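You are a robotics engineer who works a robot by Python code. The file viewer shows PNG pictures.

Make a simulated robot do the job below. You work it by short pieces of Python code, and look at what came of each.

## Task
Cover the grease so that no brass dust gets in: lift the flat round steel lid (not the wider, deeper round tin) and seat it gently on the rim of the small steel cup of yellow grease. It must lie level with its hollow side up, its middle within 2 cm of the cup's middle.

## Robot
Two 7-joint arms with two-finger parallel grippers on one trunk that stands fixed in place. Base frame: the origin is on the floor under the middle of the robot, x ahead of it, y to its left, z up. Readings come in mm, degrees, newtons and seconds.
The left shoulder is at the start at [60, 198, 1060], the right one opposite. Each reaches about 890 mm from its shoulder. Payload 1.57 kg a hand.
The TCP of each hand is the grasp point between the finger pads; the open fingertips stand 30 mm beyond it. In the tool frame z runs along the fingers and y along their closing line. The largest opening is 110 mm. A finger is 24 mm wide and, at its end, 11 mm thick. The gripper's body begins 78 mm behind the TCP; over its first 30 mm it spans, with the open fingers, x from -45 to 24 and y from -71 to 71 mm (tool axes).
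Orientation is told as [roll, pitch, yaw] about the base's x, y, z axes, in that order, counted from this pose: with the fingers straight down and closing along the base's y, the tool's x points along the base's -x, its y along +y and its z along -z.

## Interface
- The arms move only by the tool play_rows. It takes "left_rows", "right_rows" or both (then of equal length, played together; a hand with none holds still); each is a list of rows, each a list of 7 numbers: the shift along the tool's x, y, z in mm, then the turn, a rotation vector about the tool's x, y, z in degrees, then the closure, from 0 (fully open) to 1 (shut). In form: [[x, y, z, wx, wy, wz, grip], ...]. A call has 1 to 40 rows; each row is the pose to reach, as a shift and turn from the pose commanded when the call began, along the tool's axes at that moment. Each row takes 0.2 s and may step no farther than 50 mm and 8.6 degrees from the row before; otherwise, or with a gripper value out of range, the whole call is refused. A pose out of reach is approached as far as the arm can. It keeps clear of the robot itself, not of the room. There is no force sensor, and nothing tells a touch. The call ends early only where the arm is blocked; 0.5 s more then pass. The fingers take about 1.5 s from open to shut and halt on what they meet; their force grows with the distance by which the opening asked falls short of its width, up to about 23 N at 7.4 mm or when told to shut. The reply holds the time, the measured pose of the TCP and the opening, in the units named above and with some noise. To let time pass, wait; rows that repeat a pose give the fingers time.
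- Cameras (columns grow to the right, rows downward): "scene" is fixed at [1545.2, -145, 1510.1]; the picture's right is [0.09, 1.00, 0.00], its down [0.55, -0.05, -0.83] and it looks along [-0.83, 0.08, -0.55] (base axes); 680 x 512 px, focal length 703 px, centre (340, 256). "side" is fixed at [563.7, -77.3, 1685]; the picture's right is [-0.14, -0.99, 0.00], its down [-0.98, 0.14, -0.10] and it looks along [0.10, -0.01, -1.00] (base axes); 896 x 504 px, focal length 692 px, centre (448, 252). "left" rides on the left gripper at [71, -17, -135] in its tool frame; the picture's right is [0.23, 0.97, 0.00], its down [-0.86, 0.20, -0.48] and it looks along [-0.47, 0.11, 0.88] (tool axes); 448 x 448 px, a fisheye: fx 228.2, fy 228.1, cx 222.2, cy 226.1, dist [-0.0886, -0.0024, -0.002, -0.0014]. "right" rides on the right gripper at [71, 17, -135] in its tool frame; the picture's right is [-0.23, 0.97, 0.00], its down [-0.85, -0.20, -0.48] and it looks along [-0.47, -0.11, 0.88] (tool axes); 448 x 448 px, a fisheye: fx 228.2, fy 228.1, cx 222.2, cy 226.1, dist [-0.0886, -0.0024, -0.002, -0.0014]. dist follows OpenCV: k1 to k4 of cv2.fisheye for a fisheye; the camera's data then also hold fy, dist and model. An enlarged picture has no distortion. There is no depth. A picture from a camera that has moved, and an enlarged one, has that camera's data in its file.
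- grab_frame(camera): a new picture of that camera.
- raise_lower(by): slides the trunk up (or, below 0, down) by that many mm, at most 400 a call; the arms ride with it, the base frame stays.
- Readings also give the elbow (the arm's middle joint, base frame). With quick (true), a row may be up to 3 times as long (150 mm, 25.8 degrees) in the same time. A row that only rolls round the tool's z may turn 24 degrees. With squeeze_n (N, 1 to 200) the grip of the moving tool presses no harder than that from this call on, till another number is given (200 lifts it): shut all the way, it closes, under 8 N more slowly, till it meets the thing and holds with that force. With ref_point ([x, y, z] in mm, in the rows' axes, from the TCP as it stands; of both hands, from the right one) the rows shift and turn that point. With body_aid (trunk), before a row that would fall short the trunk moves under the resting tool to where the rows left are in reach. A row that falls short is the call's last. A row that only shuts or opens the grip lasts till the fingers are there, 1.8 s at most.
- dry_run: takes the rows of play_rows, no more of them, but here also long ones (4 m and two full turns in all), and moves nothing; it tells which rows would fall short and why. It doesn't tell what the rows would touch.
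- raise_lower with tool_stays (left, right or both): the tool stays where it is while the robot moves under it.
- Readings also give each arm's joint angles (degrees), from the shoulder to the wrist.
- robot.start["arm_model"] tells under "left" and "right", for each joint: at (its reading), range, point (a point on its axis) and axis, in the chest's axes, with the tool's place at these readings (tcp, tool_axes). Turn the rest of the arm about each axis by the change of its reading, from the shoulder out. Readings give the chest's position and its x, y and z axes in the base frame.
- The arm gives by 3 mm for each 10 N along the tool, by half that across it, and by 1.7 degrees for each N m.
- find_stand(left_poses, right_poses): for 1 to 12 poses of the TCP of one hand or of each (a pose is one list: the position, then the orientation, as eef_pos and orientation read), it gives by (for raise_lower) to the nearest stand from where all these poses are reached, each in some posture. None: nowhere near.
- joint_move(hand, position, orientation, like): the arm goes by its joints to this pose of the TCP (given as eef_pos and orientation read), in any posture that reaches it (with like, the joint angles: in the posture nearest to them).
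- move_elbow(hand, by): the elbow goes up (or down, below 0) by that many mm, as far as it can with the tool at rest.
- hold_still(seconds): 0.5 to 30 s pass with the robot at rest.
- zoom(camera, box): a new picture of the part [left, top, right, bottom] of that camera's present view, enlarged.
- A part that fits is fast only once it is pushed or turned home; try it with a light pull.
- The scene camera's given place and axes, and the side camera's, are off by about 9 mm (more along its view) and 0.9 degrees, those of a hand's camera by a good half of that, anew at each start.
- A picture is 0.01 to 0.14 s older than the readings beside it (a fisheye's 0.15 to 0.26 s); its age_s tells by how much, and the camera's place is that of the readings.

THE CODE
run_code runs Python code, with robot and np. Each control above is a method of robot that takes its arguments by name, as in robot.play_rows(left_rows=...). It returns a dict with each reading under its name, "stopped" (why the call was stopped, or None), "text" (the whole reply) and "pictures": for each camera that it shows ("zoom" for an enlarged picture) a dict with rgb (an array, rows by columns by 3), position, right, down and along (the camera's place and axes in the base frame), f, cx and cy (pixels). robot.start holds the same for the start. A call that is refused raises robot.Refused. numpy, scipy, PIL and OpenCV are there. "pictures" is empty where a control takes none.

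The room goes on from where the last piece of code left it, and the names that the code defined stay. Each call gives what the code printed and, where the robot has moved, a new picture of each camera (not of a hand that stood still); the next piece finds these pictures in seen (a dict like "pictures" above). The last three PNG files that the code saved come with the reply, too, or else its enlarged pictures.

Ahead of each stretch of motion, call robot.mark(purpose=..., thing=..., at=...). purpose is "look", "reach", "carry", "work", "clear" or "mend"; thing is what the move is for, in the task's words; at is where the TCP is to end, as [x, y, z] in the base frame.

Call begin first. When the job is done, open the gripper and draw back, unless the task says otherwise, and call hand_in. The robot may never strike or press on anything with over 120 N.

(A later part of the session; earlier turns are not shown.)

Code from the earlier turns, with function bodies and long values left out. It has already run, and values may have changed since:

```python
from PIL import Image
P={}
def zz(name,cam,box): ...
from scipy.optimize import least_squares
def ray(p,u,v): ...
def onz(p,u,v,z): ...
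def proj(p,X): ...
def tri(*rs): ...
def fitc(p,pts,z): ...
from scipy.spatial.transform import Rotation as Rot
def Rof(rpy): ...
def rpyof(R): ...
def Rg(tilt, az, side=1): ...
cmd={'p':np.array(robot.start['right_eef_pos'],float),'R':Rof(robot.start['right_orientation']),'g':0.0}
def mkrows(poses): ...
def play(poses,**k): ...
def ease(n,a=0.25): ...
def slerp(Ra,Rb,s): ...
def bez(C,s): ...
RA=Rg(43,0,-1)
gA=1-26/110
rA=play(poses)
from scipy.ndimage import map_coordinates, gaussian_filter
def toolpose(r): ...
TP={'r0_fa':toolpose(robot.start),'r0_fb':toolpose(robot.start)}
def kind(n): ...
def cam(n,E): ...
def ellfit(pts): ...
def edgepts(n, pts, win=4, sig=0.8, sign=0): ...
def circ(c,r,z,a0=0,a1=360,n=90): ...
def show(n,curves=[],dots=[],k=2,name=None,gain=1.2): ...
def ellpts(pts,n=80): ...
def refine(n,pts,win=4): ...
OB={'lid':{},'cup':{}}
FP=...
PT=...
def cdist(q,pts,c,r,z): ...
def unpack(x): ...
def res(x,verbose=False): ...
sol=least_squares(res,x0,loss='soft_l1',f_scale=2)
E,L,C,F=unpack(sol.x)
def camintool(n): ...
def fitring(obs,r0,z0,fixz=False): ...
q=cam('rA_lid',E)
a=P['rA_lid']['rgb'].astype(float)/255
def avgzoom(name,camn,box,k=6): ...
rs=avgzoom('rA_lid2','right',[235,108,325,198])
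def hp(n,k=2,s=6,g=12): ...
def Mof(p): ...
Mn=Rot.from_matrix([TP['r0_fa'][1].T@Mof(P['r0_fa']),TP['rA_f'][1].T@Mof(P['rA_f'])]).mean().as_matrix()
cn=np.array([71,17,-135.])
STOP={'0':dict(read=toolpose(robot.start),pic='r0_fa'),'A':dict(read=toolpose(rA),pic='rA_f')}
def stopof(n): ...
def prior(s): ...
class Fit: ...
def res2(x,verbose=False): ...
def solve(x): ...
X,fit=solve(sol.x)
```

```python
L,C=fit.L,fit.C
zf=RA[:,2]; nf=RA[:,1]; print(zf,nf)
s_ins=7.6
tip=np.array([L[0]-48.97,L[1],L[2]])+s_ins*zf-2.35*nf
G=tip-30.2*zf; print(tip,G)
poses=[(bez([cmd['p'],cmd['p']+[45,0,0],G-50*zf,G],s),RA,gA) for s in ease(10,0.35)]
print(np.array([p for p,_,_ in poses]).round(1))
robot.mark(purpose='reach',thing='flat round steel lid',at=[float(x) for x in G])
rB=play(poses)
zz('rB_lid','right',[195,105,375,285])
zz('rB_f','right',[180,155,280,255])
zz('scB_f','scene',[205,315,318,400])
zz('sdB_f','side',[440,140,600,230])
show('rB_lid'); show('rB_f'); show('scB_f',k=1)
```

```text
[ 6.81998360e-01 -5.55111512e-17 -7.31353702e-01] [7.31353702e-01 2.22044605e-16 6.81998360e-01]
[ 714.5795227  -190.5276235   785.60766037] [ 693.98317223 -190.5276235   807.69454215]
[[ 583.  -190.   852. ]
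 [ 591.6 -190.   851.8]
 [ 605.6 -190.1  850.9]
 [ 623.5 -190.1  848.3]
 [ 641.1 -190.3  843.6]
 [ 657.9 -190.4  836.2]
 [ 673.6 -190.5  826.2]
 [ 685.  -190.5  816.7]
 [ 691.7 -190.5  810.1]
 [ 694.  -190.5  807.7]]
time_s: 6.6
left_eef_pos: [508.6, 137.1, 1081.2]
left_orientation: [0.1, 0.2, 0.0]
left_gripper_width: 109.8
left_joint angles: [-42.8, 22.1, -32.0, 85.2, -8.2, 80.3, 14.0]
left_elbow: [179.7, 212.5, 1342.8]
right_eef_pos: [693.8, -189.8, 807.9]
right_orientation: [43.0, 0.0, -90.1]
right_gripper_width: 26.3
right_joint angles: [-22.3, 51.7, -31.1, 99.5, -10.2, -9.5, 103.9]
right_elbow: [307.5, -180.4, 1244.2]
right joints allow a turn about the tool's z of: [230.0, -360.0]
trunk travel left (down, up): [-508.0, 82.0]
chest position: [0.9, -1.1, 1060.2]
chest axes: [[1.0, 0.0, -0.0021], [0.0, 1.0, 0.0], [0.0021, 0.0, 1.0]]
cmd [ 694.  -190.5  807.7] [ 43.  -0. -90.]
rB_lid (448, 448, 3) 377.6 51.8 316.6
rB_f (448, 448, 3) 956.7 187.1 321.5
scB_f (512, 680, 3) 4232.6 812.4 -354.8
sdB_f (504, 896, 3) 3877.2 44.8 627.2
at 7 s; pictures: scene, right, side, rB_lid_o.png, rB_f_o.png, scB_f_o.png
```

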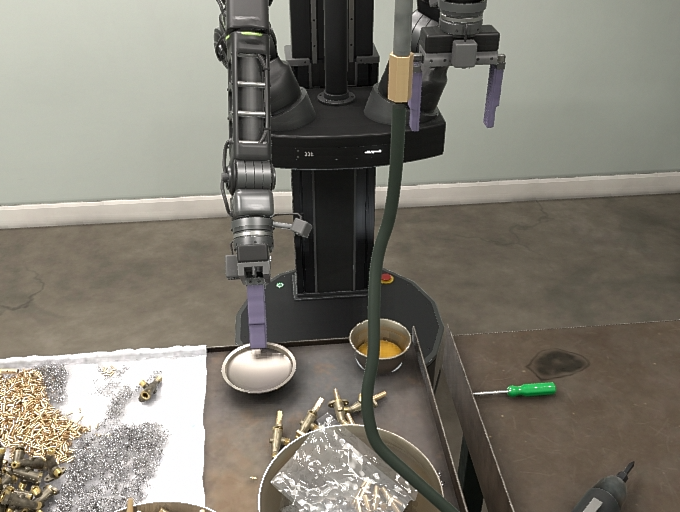

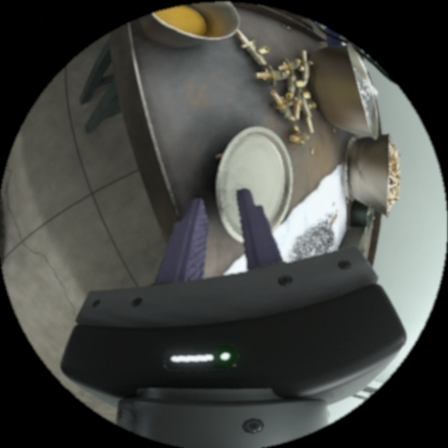

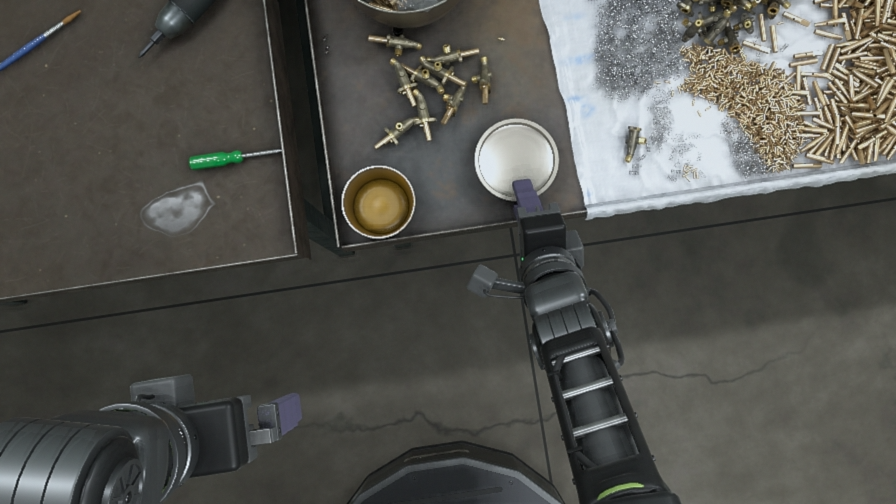

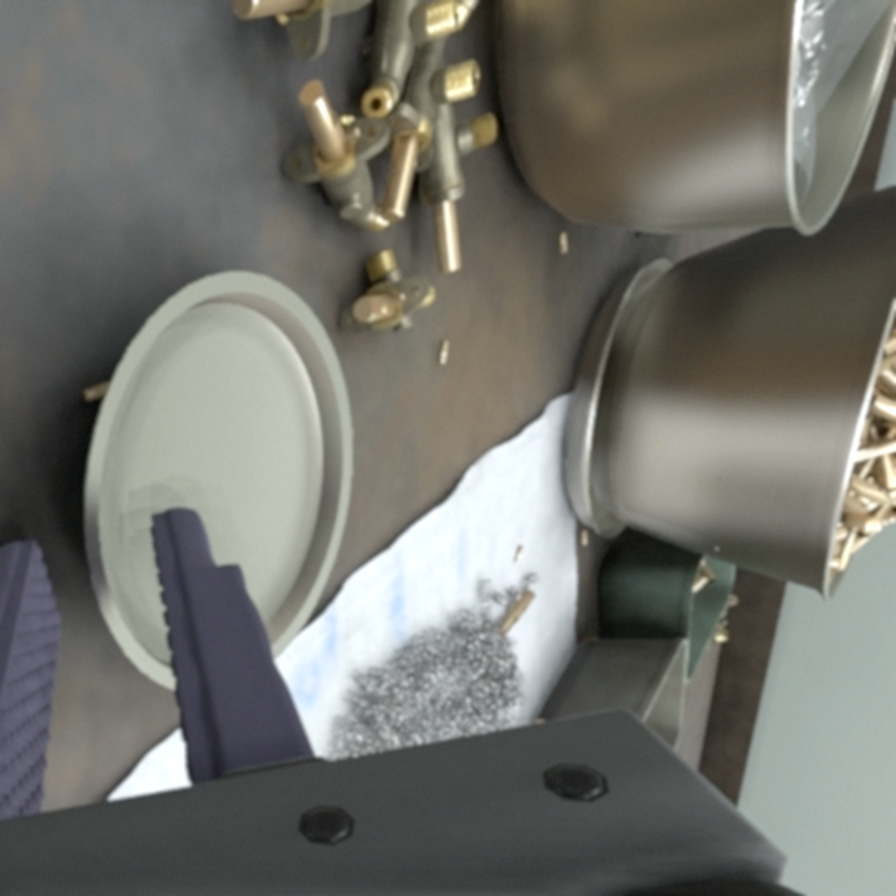

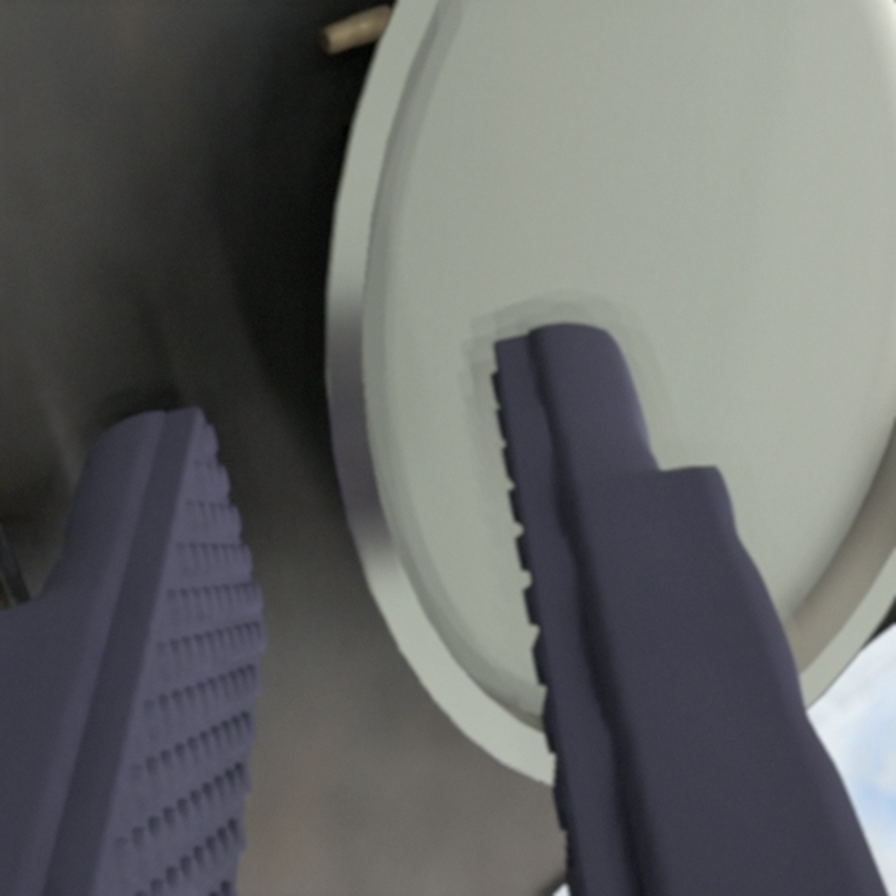

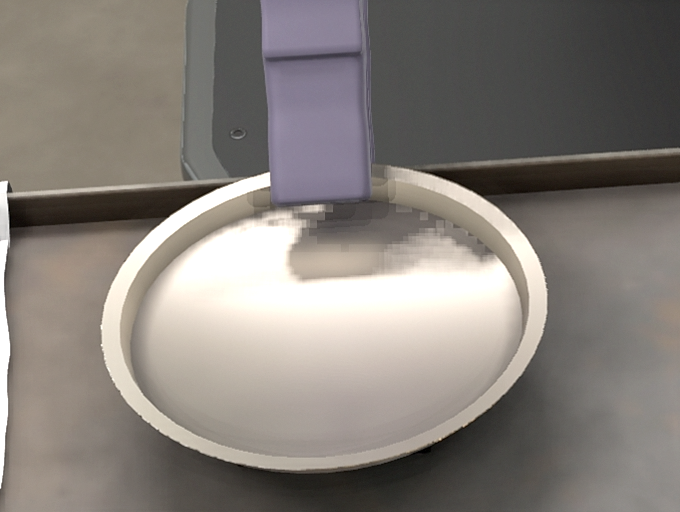

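```python
STOP['B']=dict(read=toolpose(rB),pic='rB_f')
FP+= [('rB_f',1,-1,26.2,0,(199/2,407/2),1.5),('rB_f',1,1,26.2,0,(494.5/2,343/2),1.5),('scB_f',-1,1,26.2,0,(274,206),3),('scB_f',1,1,26.2,0,(370,201),3)]
ptsB=np.array([(235,270),(353,450),(85,490),(130,342),(320,325),(320,600),(120,650),(165,687),(285,645)])/2
OB['lid']['rB_lid']=refine('rB_lid',ptsB,2)
PT[0].append(('rB_lid',(444/2,352/2))); PT[1].append(('rB_lid',(367/2,309/2)))
X,fit=solve(X)
p,R=fit.T['B']; Lb=fit.L
print('flange inner contact in tool',(R.T@(np.array([Lb[0]-48.97,Lb[1],Lb[2]])-p)).round(2),'bottom corner',(R.T@(np.array([Lb[0]-48.2,Lb[1],Lb[2]-8])-p)).round(2))
show('rB_lid',[proj(fit.cam('rB_lid'),circ(Lb,Lb[3],Lb[2],n=200)),proj(fit.cam('rB_lid'),circ(Lb,48.5,Lb[2]-7,n=200))],OB['lid']['rB_lid'])
show('rB_f',[proj(fit.cam('rB_f'),circ(Lb,r,Lb[2]-z,n=400)) for r,z in ((55,0),(50.3,0),(48.5,7))])
```

```text
lid sc_lid 72 0.03 0.3
lid sd_lid 78 -0.06 0.21
lid rA_lid 79 -0.1 0.24
lid l_lid 63 0.12 0.14
lid rB_lid 69 0.22 0.32
cup sc_cup 51 -0.84 0.42
cup sd_cup 80 0.7 0.17
cup rA_cup 51 -0.57 0.25
r0_fa [-0.2 -1.4]
r0_fa [3.  2.6]
r0_fb [ 0.1 -2.4]
r0_fb [1.2 9.7]
rA_f [-0.6 -0.1]
rA_f [-0.2  1.6]
scA_f [2.1 0.5]
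scA_f [-2.8  0.6]
scA_f [1.  1.4]
scA_f [-0.9  1.4]
sdA_f [-2.5 -2.7]
sc_rf [ 0.9 -0.2]
sc_rf [ 2.1 -0.5]
sc_lf [-0.6 -0.8]
sc_lf [ 0.9 -0.5]
sc_lf [-2.  -1.9]
rB_f [ 0. -0.]
rB_f [-0.2 -0.1]
scB_f [ 0.8 -2.2]
scB_f [-3.6 -3.3]
{'sc': array([ 3.16, -5.39, -1.45, -0.67,  0.15,  0.42]), 'sd': array([ 1.29,  0.47, -0.72,  0.03, -0.53,  0.2 ]), 'r': array([-0.72, -0.43, -1.91, -0.11,  0.11, -0.09]), 'l': array([ 1.5 , -5.25, -8.16,  0.26, -0.15,  0.29])}
lid [ 760.19 -190.06  792.28   54.94] cup [729.08  -3.59 804.16  47.26] [11.59  0.88 30.17]
{'0': (array([ 408.1, -216.1,  978.4]), array([ 0.07,  0.09, -0.02])), 'A': (array([ 579.4, -189.9,  852.2]), array([ 4.295e+01, -4.000e-02, -9.015e+01])), 'B': (array([ 693. , -190.7,  808.5]), array([ 4.308e+01, -2.000e-02, -9.013e+01]))}
flange inner contact in tool [ 0.74  2.21 24.32] bottom corner [ 0.74 -2.69 30.68]
at 7 s; pictures: rB_lid_o.png, rB_f_o.png
```

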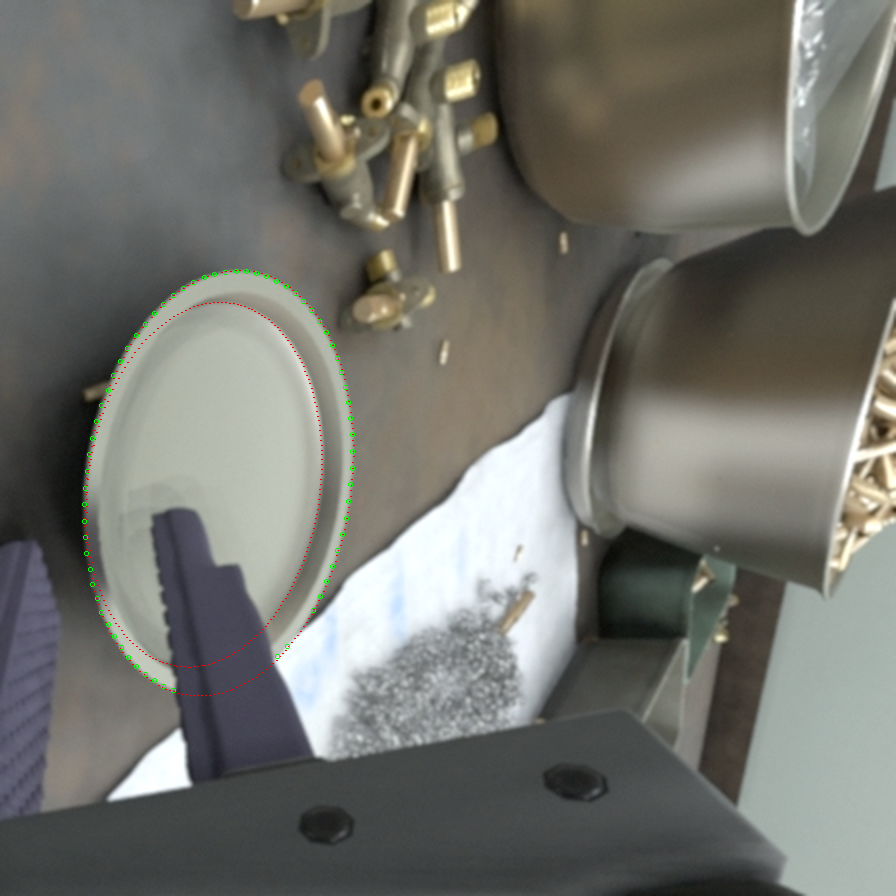

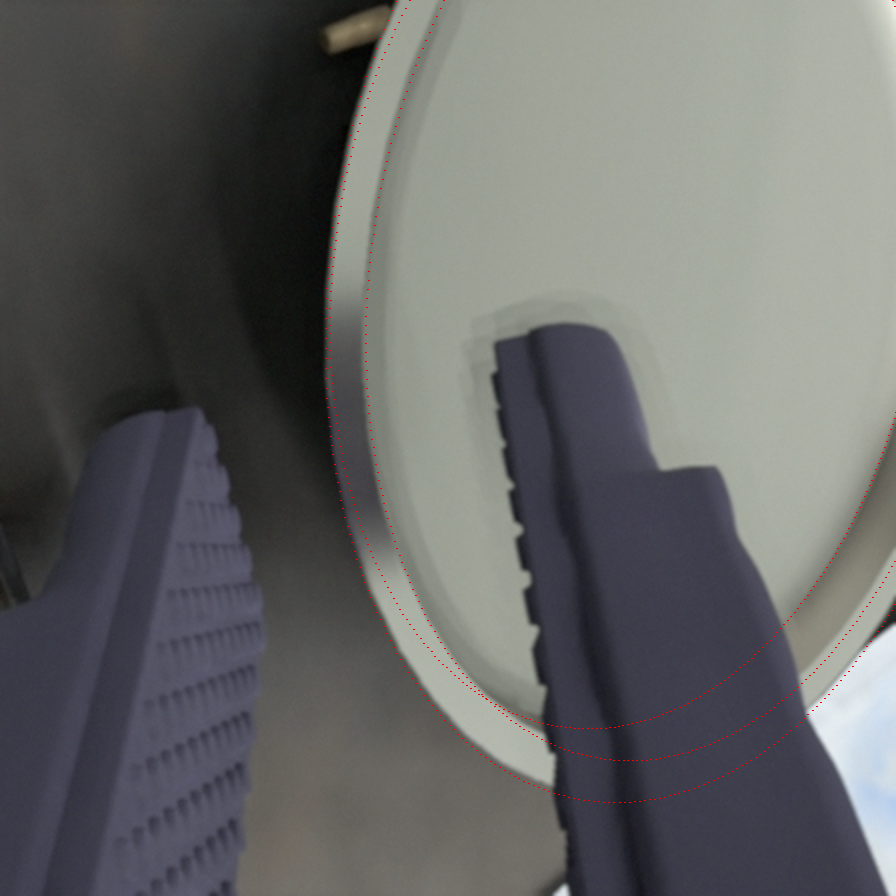

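```python
G2=cmd['p']+1.6*zf+np.array([0,0.4,0])
robot.mark(purpose='reach',thing='flat round steel lid',at=[float(x) for x in G2])
rC=play([(G2,RA,0.83),(G2,RA,0.90),(G2,RA,1.0)])
zz('rC_lid','right',[195,105,335,260])
zz('scC_f','scene',[205,315,318,400])
zz('sdC_f','side',[440,115,600,205])
STOP['C']=dict(read=toolpose(rC),pic='rC_lid')
fit.T['C']=((prior('C')[0]+prior('C')[1])/2,prior('C')[2])
for n in ('rC_lid','scC_f','sdC_f'):
    show(n,[proj(fit.cam(n),circ(Lb,Lb[3],Lb[2],n=200))],k=2 if n[0]=='r' else 1)
```

```text
time_s: 7.7
left_eef_pos: [508.6, 137.2, 1081.2]
left_orientation: [0.1, 0.2, 0.0]
left_gripper_width: 109.8
left_joint angles: [-42.8, 22.1, -32.0, 85.2, -8.2, 80.3, 14.0]
left_elbow: [179.7, 212.5, 1342.8]
right_eef_pos: [693.1, -188.8, 808.3]
right_orientation: [43.0, 0.0, -90.1]
right_gripper_width: 4.6
right_joint angles: [-22.0, 51.9, -30.9, 99.0, -10.2, -9.3, 103.9]
right_elbow: [310.7, -178.8, 1244.0]
right joints allow a turn about the tool's z of: [230.0, -360.0]
trunk travel left (down, up): [-508.0, 82.0]
chest position: [0.8, -1.1, 1060.3]
chest axes: [[1.0, 0.0, -0.0019], [0.0, 1.0, 0.0], [0.0019, 0.0, 1.0]]
cmd [ 695.1 -190.1  806.5] [ 43.  -0. -90.]
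rC_lid (448, 448, 3) 513.0 91.0 361.3
scC_f (512, 680, 3) 4232.6 812.4 -354.8
sdC_f (504, 896, 3) 3877.2 44.8 767.2
at 8 s; pictures: scene, right, side, rC_lid_o.png, scC_f_o.png, sdC_f_o.png
```

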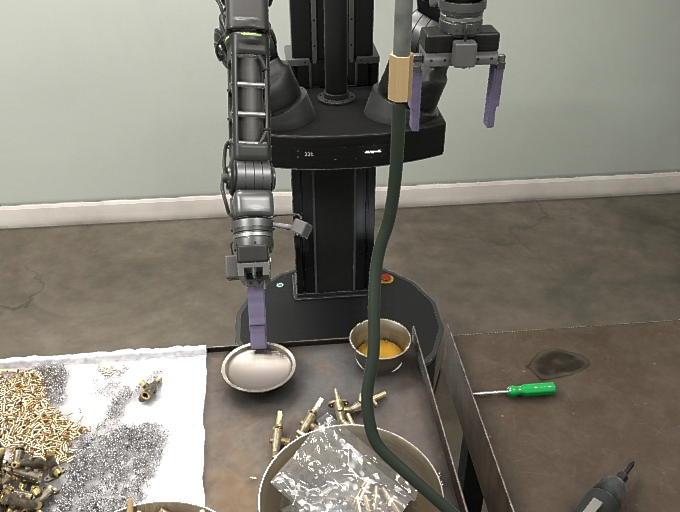

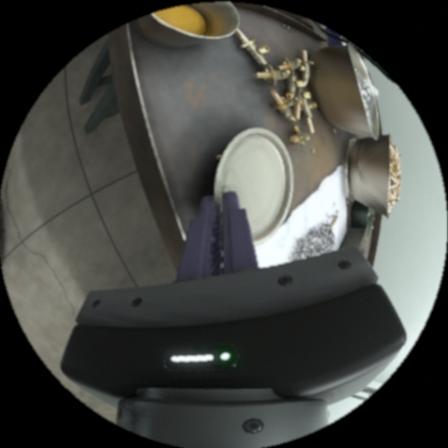

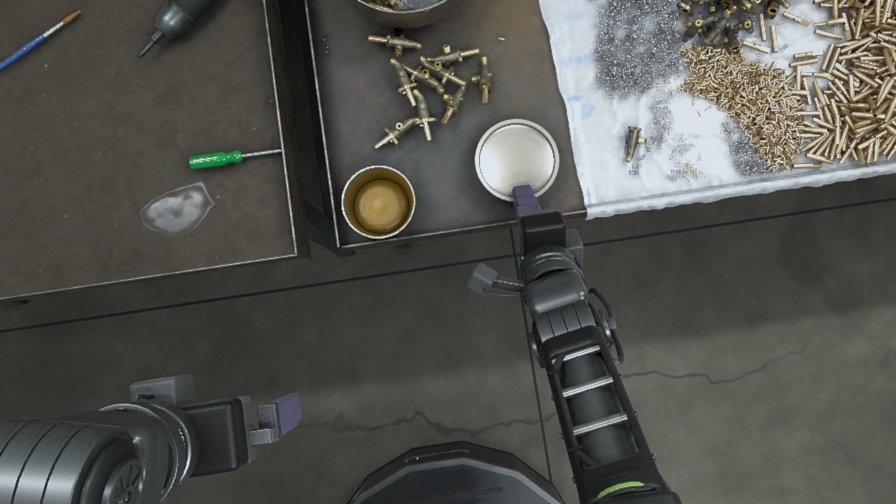

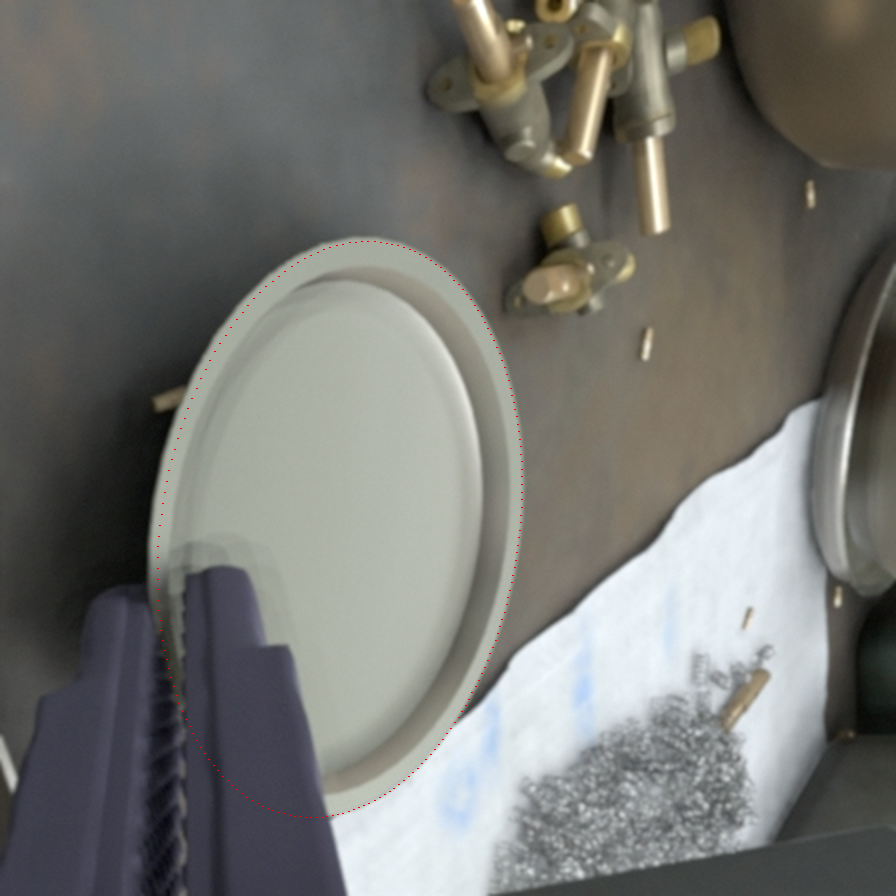

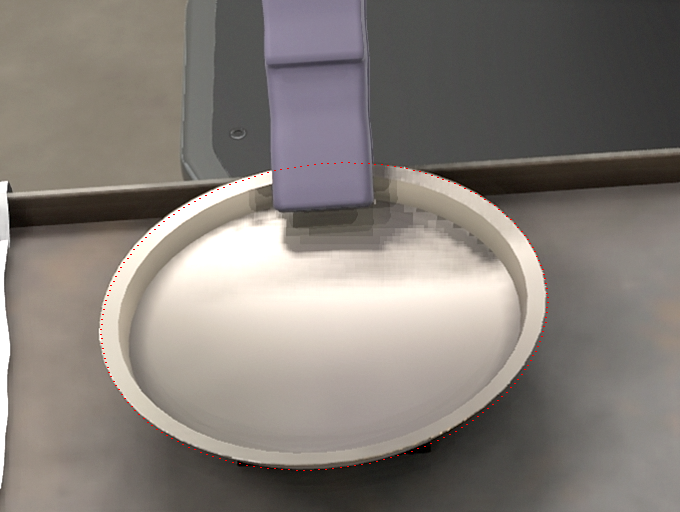

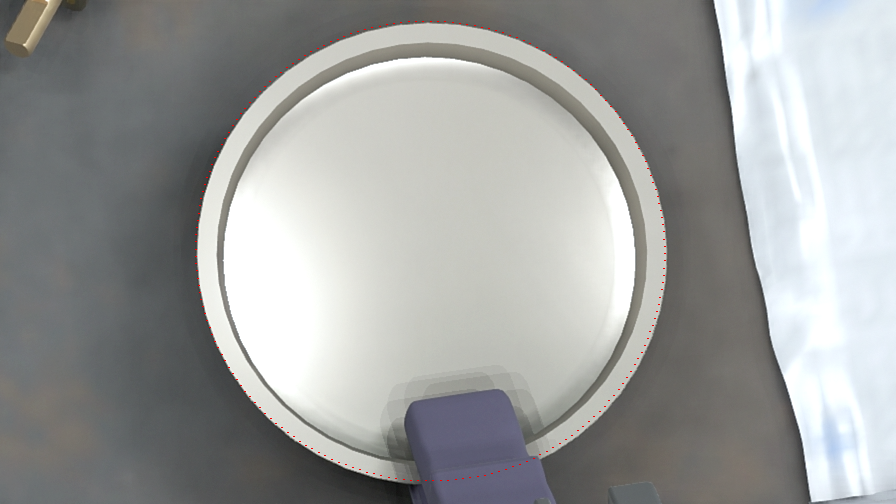

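```python
p0=cmd['p'].copy(); U=p0+[0,3,30]
robot.mark(purpose='carry',thing='flat round steel lid',at=[float(x) for x in U])
rD=play([(bez([p0,p0+[0,0,18],U],s),RA,1.0) for s in ease(5,0.4)])
zz('rD_lid','right',[195,105,335,260])
zz('scD_f','scene',[205,305,318,390])
zz('sdD_f','side',[440,115,600,205])
STOP['D']=dict(read=toolpose(rD),pic='rD_lid')
fit.T['D']=((prior('D')[0]+prior('D')[1])/2,prior('D')[2])
dp=fit.T['D'][0]-fit.T['C'][0]; print(dp)
for n in ('rD_lid','scD_f','sdD_f'):
    show(n,[proj(fit.cam(n),circ(Lb,Lb[3],Lb[2],n=200)+dp)],k=2 if n[0]=='r' else 1)
```

```text
time_s: 9.1
left_eef_pos: [508.7, 137.1, 1081.1]
left_orientation: [0.1, 0.2, 0.0]
left_gripper_width: 109.8
left_joint angles: [-42.8, 22.1, -32.0, 85.2, -8.2, 80.3, 14.0]
left_elbow: [179.7, 212.5, 1342.8]
right_eef_pos: [693.1, -187.3, 836.8]
right_orientation: [42.8, 0.0, -90.2]
right_gripper_width: 4.6
right_joint angles: [-24.3, 48.1, -31.8, 100.0, -9.8, -5.9, 103.0]
right_elbow: [295.1, -181.9, 1259.8]
right joints allow a turn about the tool's z of: [230.0, -360.0]
trunk travel left (down, up): [-508.0, 82.0]
chest position: [0.9, -1.1, 1060.2]
chest axes: [[1.0, 0.0, -0.0021], [0.0, 1.0, 0.0], [0.0021, 0.0, 1.0]]
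cmd [ 695.1 -187.1  836.5] [ 43.  -0. -90.]
rD_lid (448, 448, 3) 513.0 91.0 361.3
scD_f (512, 680, 3) 4232.6 812.4 -294.6
sdD_f (504, 896, 3) 3877.2 44.8 767.2
[-0.41718656  2.17629164 28.80554896]
at 9 s; pictures: scene, right, side, rD_lid_o.png, scD_f_o.png, sdD_f_o.png
```

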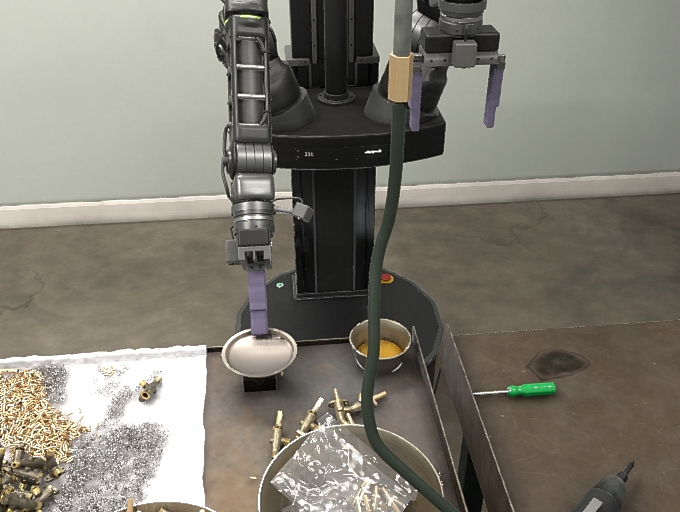

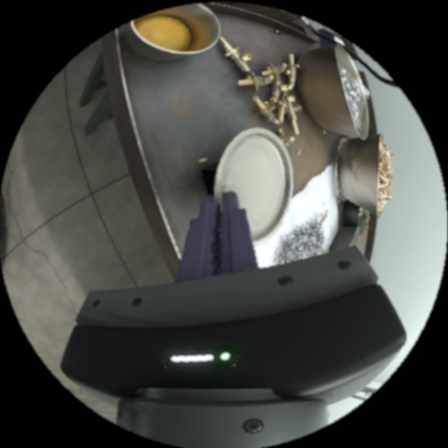

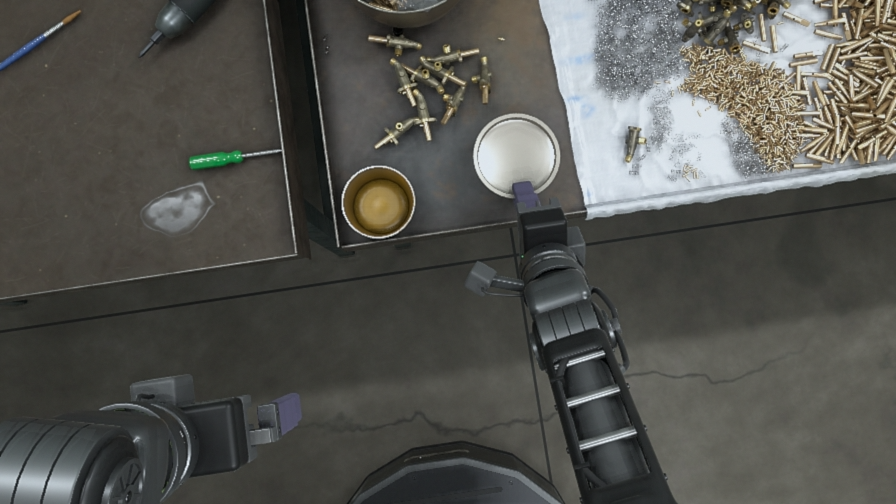

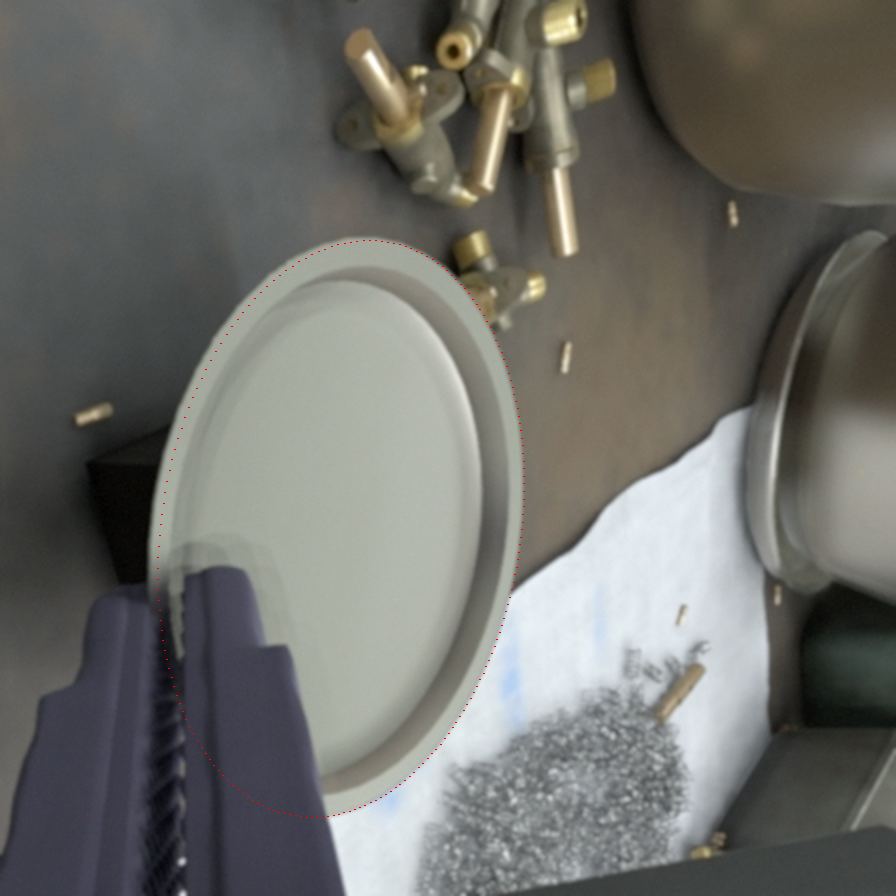

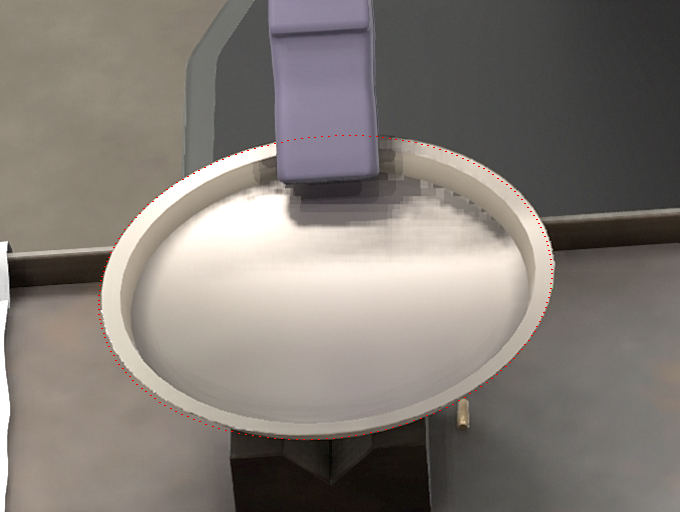

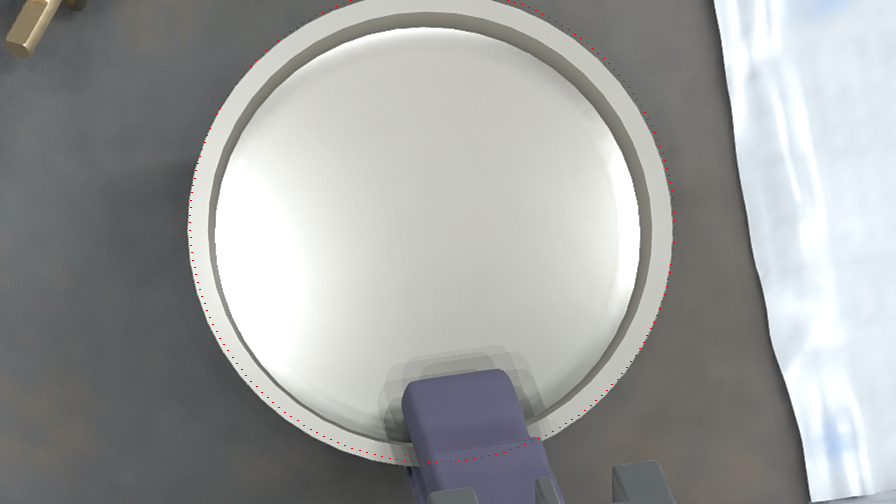

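```python
def ring3(x,r=54.95,dz=0,n=361):
    Rl=Rot.from_rotvec([x[3],x[4],0],degrees=True).as_matrix()
    return circ([0,0],r,dz,n=n)@Rl.T+x[:3]
def pdist(Cp,pts):
    i=np.linalg.norm(pts[:,None]-Cp[None,:-1],axis=2).argmin(1)
    t=Cp[(i+1)%360]-Cp[(i-1)%360]; t/=np.linalg.norm(t,axis=1)[:,None]; d=pts-Cp[i]
    return d[:,0]*t[:,1]-d[:,1]*t[:,0]
def fitlid(names,x0,arc=(-140,140),wins=(4,2.5),stop=None):
    x=np.array(x0,float); y=np.zeros(3)
    def cm(n,y):
        q=dict(fit.cam(n))
        if n[0]=='r': q['position']=q['position']+y
        return q
    for w in wins:
        ob={}
        for n in names:
            Rl=Rot.from_rotvec([x[3],x[4],0],degrees=True).as_matrix()
            ob[n]=edgepts(n,proj(cm(n,y),circ([0,0],54.95,0,arc[0],arc[1],70)@Rl.T+x[:3]),w)
        f=lambda v:np.concatenate([pdist(proj(cm(n,v[5:]),ring3(v[:5])),ob[n]) for n in names]+[v[5:]/0.6])
        s=least_squares(f,np.r_[x,y],loss='cauchy',f_scale=0.5); x,y=s.x[:5],s.x[5:]
    print('lid pose',x.round(2),'hand shift',y.round(2),'median res',np.median(np.abs(s.fun)).round(2),{n:len(ob[n]) for n in ob})
    return x,y
xD,yD=fitlid(['rD_lid','scD_f','sdD_f'],[*(Lb[:3]+dp),0,0],wins=(5,3,2.5))
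pD,RD=fit.T['D']; pD=pD+yD
lid_t=RD.T@(xD[:3]-pD); nrm_t=RD.T@Rot.from_rotvec([xD[3],xD[4],0],degrees=True).apply([0,0,1])
print('tool',pD.round(1),'cmd',cmd['p'].round(1),'lid in tool',lid_t.round(2),nrm_t.round(4))
Rl=Rot.from_rotvec([xD[3],xD[4],0],degrees=True).as_matrix()
for nm,v in (('lower pad tip',[0,-2.3,30.2]),('lower back',[0,-13.3,30.2]),('upper pad tip',[0,2.3,30.2])):
    print(nm,(Rl.T@(pD+RD@np.array(v)-xD[:3])).round(2))
print(fit.C)
```

```text
lid pose [ 7.5866e+02 -1.8729e+02  8.2103e+02  2.0000e-02 -4.5000e-01] hand shift [ 1.08 -0.2  -0.87] median res 0.27 {'rD_lid': 64, 'scD_f': 70, 'sdD_f': 61}
tool [ 694.4 -187.   836. ] cmd [ 695.1 -187.1  836.5] lid in tool [-0.08 36.96 54.7 ] [-5.000e-04  6.739e-01 -7.388e-01]
lower pad tip [-45.52   0.21  -8.35]
lower back [-53.64   0.23 -15.77]
upper pad tip [-42.12   0.2   -5.25]
[729.08367898  -3.59225573 804.15808304  47.26042709]
at 9 s; pictures: none, as the robot has not moved
```

```python
zz('scD_b','scene',[205,335,318,420])
def onx(q,u,v,x):
    o,d=ray(q,u,v); return o+d*(x-o[0])/d[0]
q=fit.cam('scD_f'); print(onx(q,231,459,779.2),onx(q,430,446,779.2))
q=fit.cam('rD_lid'); print(onx(q,44,231.5,742))
print(onz(fit.cam('sc_lid'),240,376,760),onz(fit.cam('sc_lid'),430,361,760),onz(fit.cam('rA_lid'),199/2,436/2,760))
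show('scD_b',gain=3)
```

```text
scD_b (512, 680, 3) 4232.6 812.4 -475.2
[ 779.2        -213.63159279  782.77503045] [ 779.2        -165.08239157  782.35882067]
[ 742.         -166.79384209  760.10297473]
[ 779.42403006 -213.26248299  760.        ] [ 779.02018778 -166.31301605  760.        ] [ 742.01389632 -166.0051189   760.        ]
at 9 s; pictures: scD_b.png, scD_b_o.png
```

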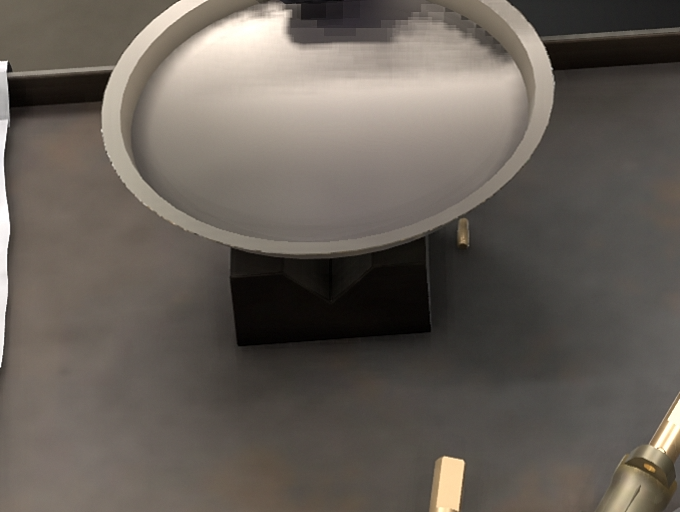

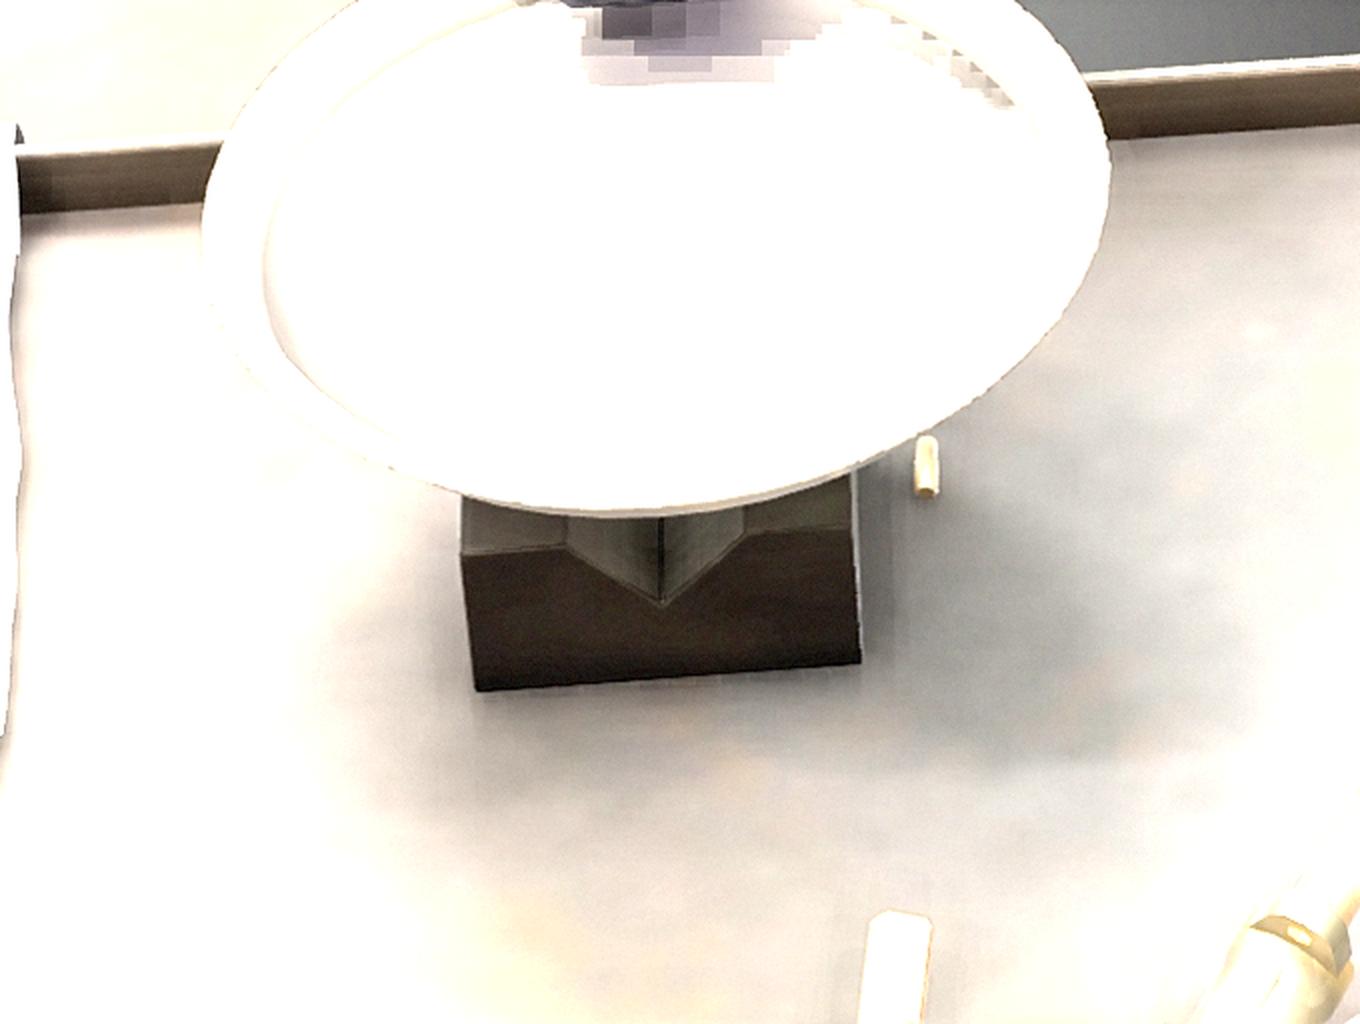

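```python
az=10; hd=np.array([np.cos(np.radians(az)),np.sin(np.radians(az)),0])
RE=Rg(42.7,az,-1)
bias=pD-cmd['p']   # measured minus commanded
Lend=np.array([fit.C[0],fit.C[1],822.])-2*hd
l0=cmd['p']+RA@lid_t
poses=[]
for s in ease(12,0.35):
    R=slerp(RA,RE,s); l=bez([l0,l0+[-3,40,22],Lend-bias+[0,-20,30],Lend-bias],s); poses.append((l-R@lid_t,R,1.0)); print(l.round(1))
d=robot.dry_run(right_rows=mkrows(poses)); print(d['text'])
if 'every row is in reach' in d['text']:
    robot.mark(purpose='carry',thing='flat round steel lid',at=[float(x) for x in poses[-1][0]])
    rE=play(poses)
    zz('rE_lid','right',[170,105,335,260])
    zz('scE_f','scene',[325,295,438,380])
    zz('sdE_f','side',[290,150,470,251])
    STOP['E']=dict(read=toolpose(rE),pic='rE_lid')
    fit.T['E']=((prior('E')[0]+prior('E')[1])/2,prior('E')[2])
    for n in ('rE_lid','scE_f','sdE_f'):
        show(n,[proj(fit.cam(n),circ(Lend,55,Lend[2],n=200)),proj(fit.cam(n),circ(fit.C,fit.C[3],fit.C[2],n=100))],k=2 if n[0]=='r' else 1)
```

```text
[ 759.3 -185.3  822.7]
[ 758.6 -179.   825.6]
[ 756.9 -166.5  830. ]
[ 753.4 -145.7  835.1]
[ 748.2 -117.7  839.5]
[742.5 -88.1 841.6]
[736.9 -59.6 841.2]
[732.1 -34.4 837.9]
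[729.3 -17.6 832.7]
[728.1  -8.8 827.6]
[727.8  -5.  823.8]
[727.8  -4.  822.5]
every row is in reach
time_s: 11.9
left_eef_pos: [509.2, 137.4, 1080.0]
left_orientation: [0.1, 0.2, 0.0]
left_gripper_width: 109.8
left_joint angles: [-42.8, 22.1, -32.0, 85.2, -8.2, 80.3, 14.0]
left_elbow: [179.7, 212.5, 1342.8]
right_eef_pos: [663.4, -14.8, 836.6]
right_orientation: [42.7, 0.2, -80.2]
right_gripper_width: 4.6
right_joint angles: [-44.0, 55.7, -34.6, 100.3, 0.5, -4.8, 103.6]
right_elbow: [269.6, -80.3, 1262.4]
right joints allow a turn about the tool's z of: [210.0, -360.0]
trunk travel left (down, up): [-508.0, 82.0]
chest position: [0.8, -0.6, 1060.2]
chest axes: [[1.0, 0.0, -0.002], [0.0, 1.0, -0.0004], [0.002, 0.0004, 1.0]]
cmd [664.5 -15.1 837.6] [ 42.7   0.  -80. ]
rE_lid (448, 448, 3) 484.4 130.3 353.6
scE_f (512, 680, 3) 4232.6 90.3 -234.4
sdE_f (504, 896, 3) 3446.4 786.5 508.4
at 12 s; pictures: scene, right, side, rE_lid_o.png, scE_f_o.png, sdE_f_o.png
```

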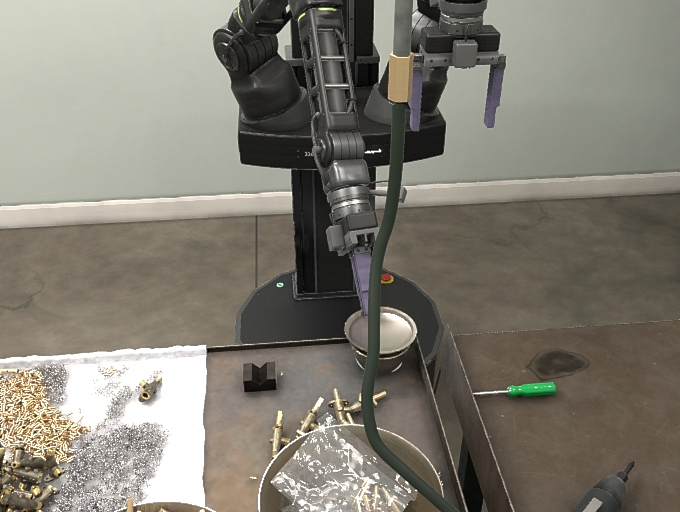

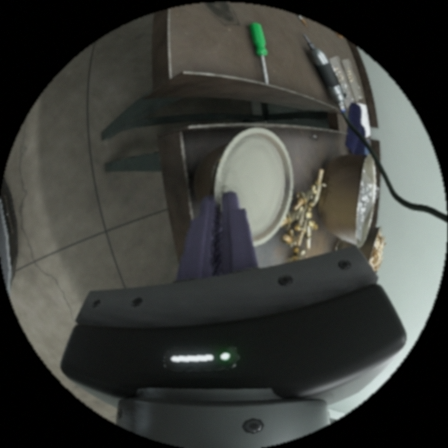

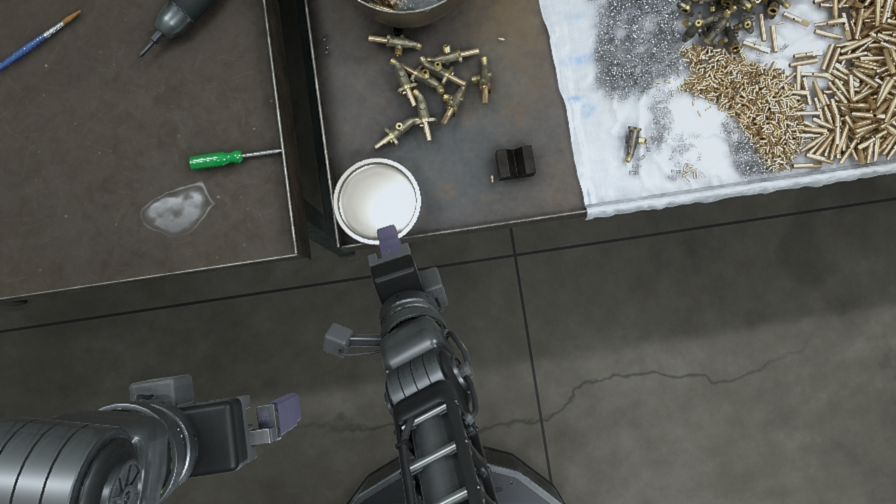

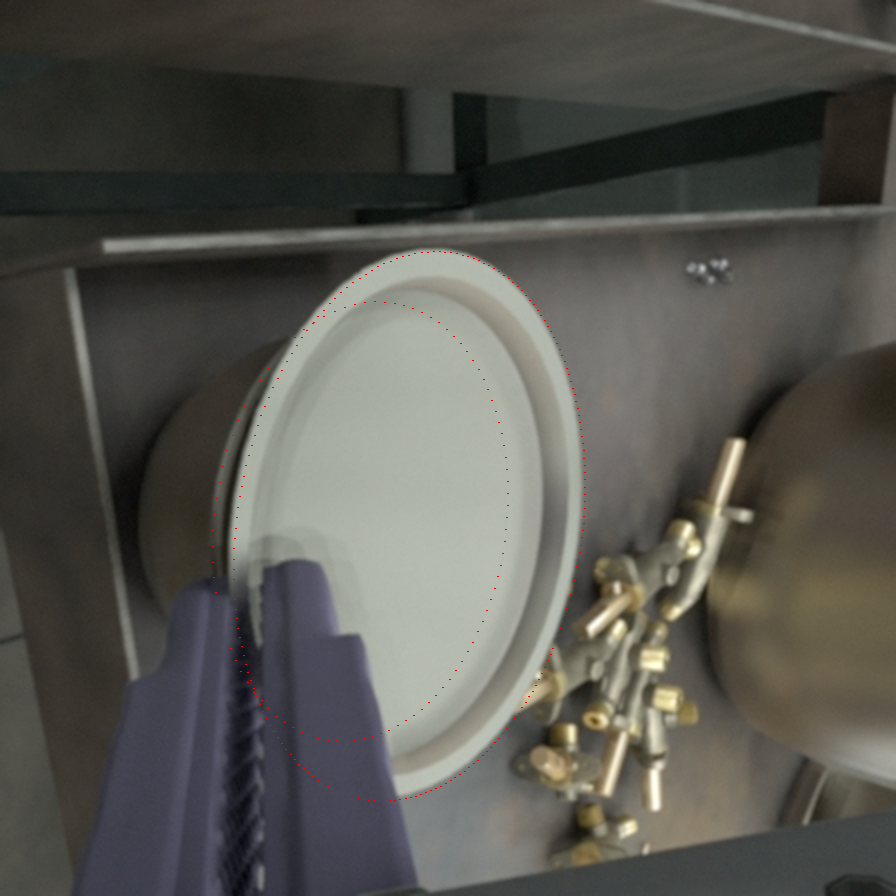

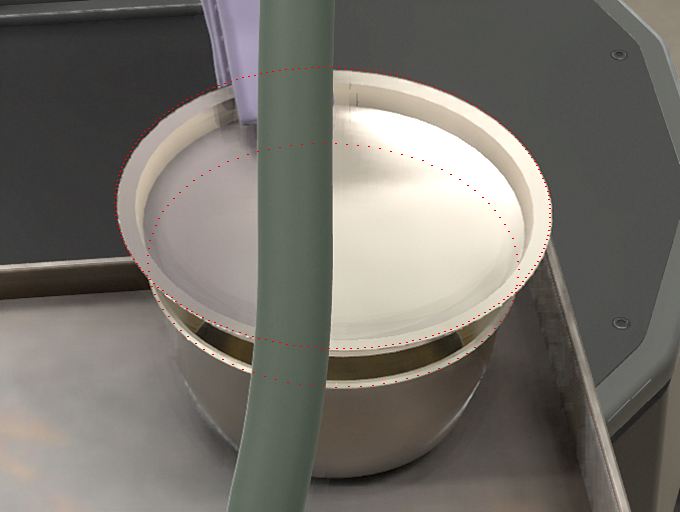

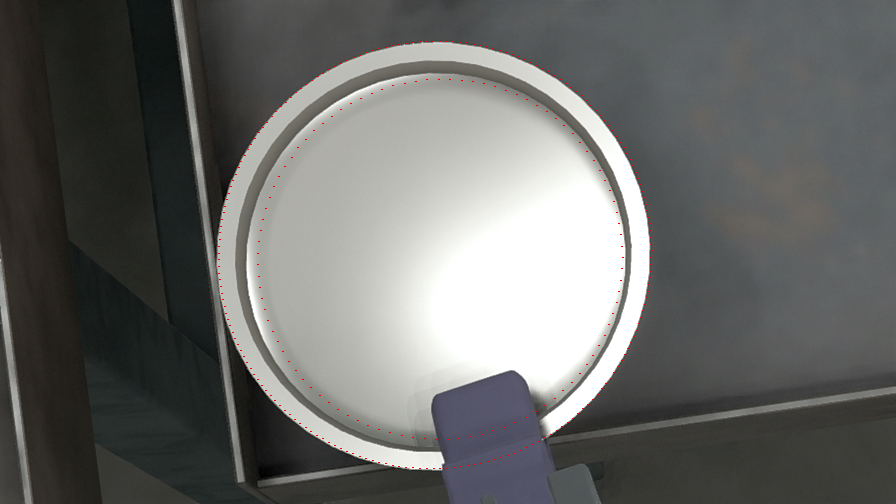

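```python
xE,yE=fitlid(['rE_lid','scE_f','sdE_f'],[*Lend,0,0],wins=(4,3,2.5))
tgt=np.array([Lend[0],Lend[1],813.8]); dlt=tgt-xE[:3]; print(dlt)
assert np.abs(dlt[:2]).max()<2 and -10<dlt[2]<-5
p0=cmd['p'].copy(); Pl=p0+dlt
robot.mark(purpose='carry',thing='flat round steel lid',at=[float(x) for x in Pl])
rF=play([(p0+dlt*s,RE,1.0) for s in (0.25,0.55,0.78,0.92,1.0)])
zz('rF_lid','right',[170,105,335,260])
zz('scF_f','scene',[325,295,438,380])
zz('sdF_f','side',[290,150,470,251])
STOP['F']=dict(read=toolpose(rF),pic='rF_lid')
fit.T['F']=((prior('F')[0]+prior('F')[1])/2,prior('F')[2])
xF,yF=fitlid(['rF_lid','scF_f','sdF_f'],[*tgt,0,0],wins=(4,3,2.5))
for n in ('rF_lid','scF_f'):
    show(n,[proj(fit.cam(n),circ(fit.C,fit.C[3],fit.C[2],n=100))],k=2)
```

```text
lid pose [ 7.2703e+02 -3.4400e+00  8.2106e+02  1.3000e-01 -6.0000e-02] hand shift [ 0.06 -0.05 -0.18] median res 0.2 {'rE_lid': 60, 'scE_f': 62, 'sdE_f': 70}
[ 0.08901764 -0.50444236 -7.26380677]
time_s: 13.1
left_eef_pos: [509.1, 137.3, 1080.0]
left_orientation: [0.1, 0.2, 0.0]
left_gripper_width: 109.8
left_joint angles: [-42.8, 22.1, -31.9, 85.2, -8.2, 80.3, 14.0]
left_elbow: [179.7, 212.5, 1342.8]
right_eef_pos: [663.8, -15.8, 829.6]
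right_orientation: [42.7, 0.1, -80.2]
right_gripper_width: 4.5
right_joint angles: [-43.5, 56.6, -34.3, 100.1, 0.7, -5.7, 103.6]
right_elbow: [272.3, -83.9, 1257.0]
right joints allow a turn about the tool's z of: [210.0, -360.0]
trunk travel left (down, up): [-508.0, 82.0]
chest position: [0.8, -0.7, 1060.2]
chest axes: [[1.0, 0.0, -0.002], [0.0, 1.0, -0.0004], [0.002, 0.0004, 1.0]]
cmd [664.6 -15.6 830.4] [ 42.7   0.  -80. ]
rF_lid (448, 448, 3) 484.4 130.3 353.6
scF_f (512, 680, 3) 4232.6 90.3 -234.4
sdF_f (504, 896, 3) 3446.4 786.5 508.4
lid pose [ 7.2720e+02 -3.6900e+00  8.1411e+02  1.5000e-01 -7.0000e-02] hand shift [-0.34  1.05 -0.3 ] median res 0.21 {'rF_lid': 59, 'scF_f': 64, 'sdF_f': 70}
at 13 s; pictures: scene, right, side, sdF_f.png, rF_lid_o.png, scF_f_o.png
```

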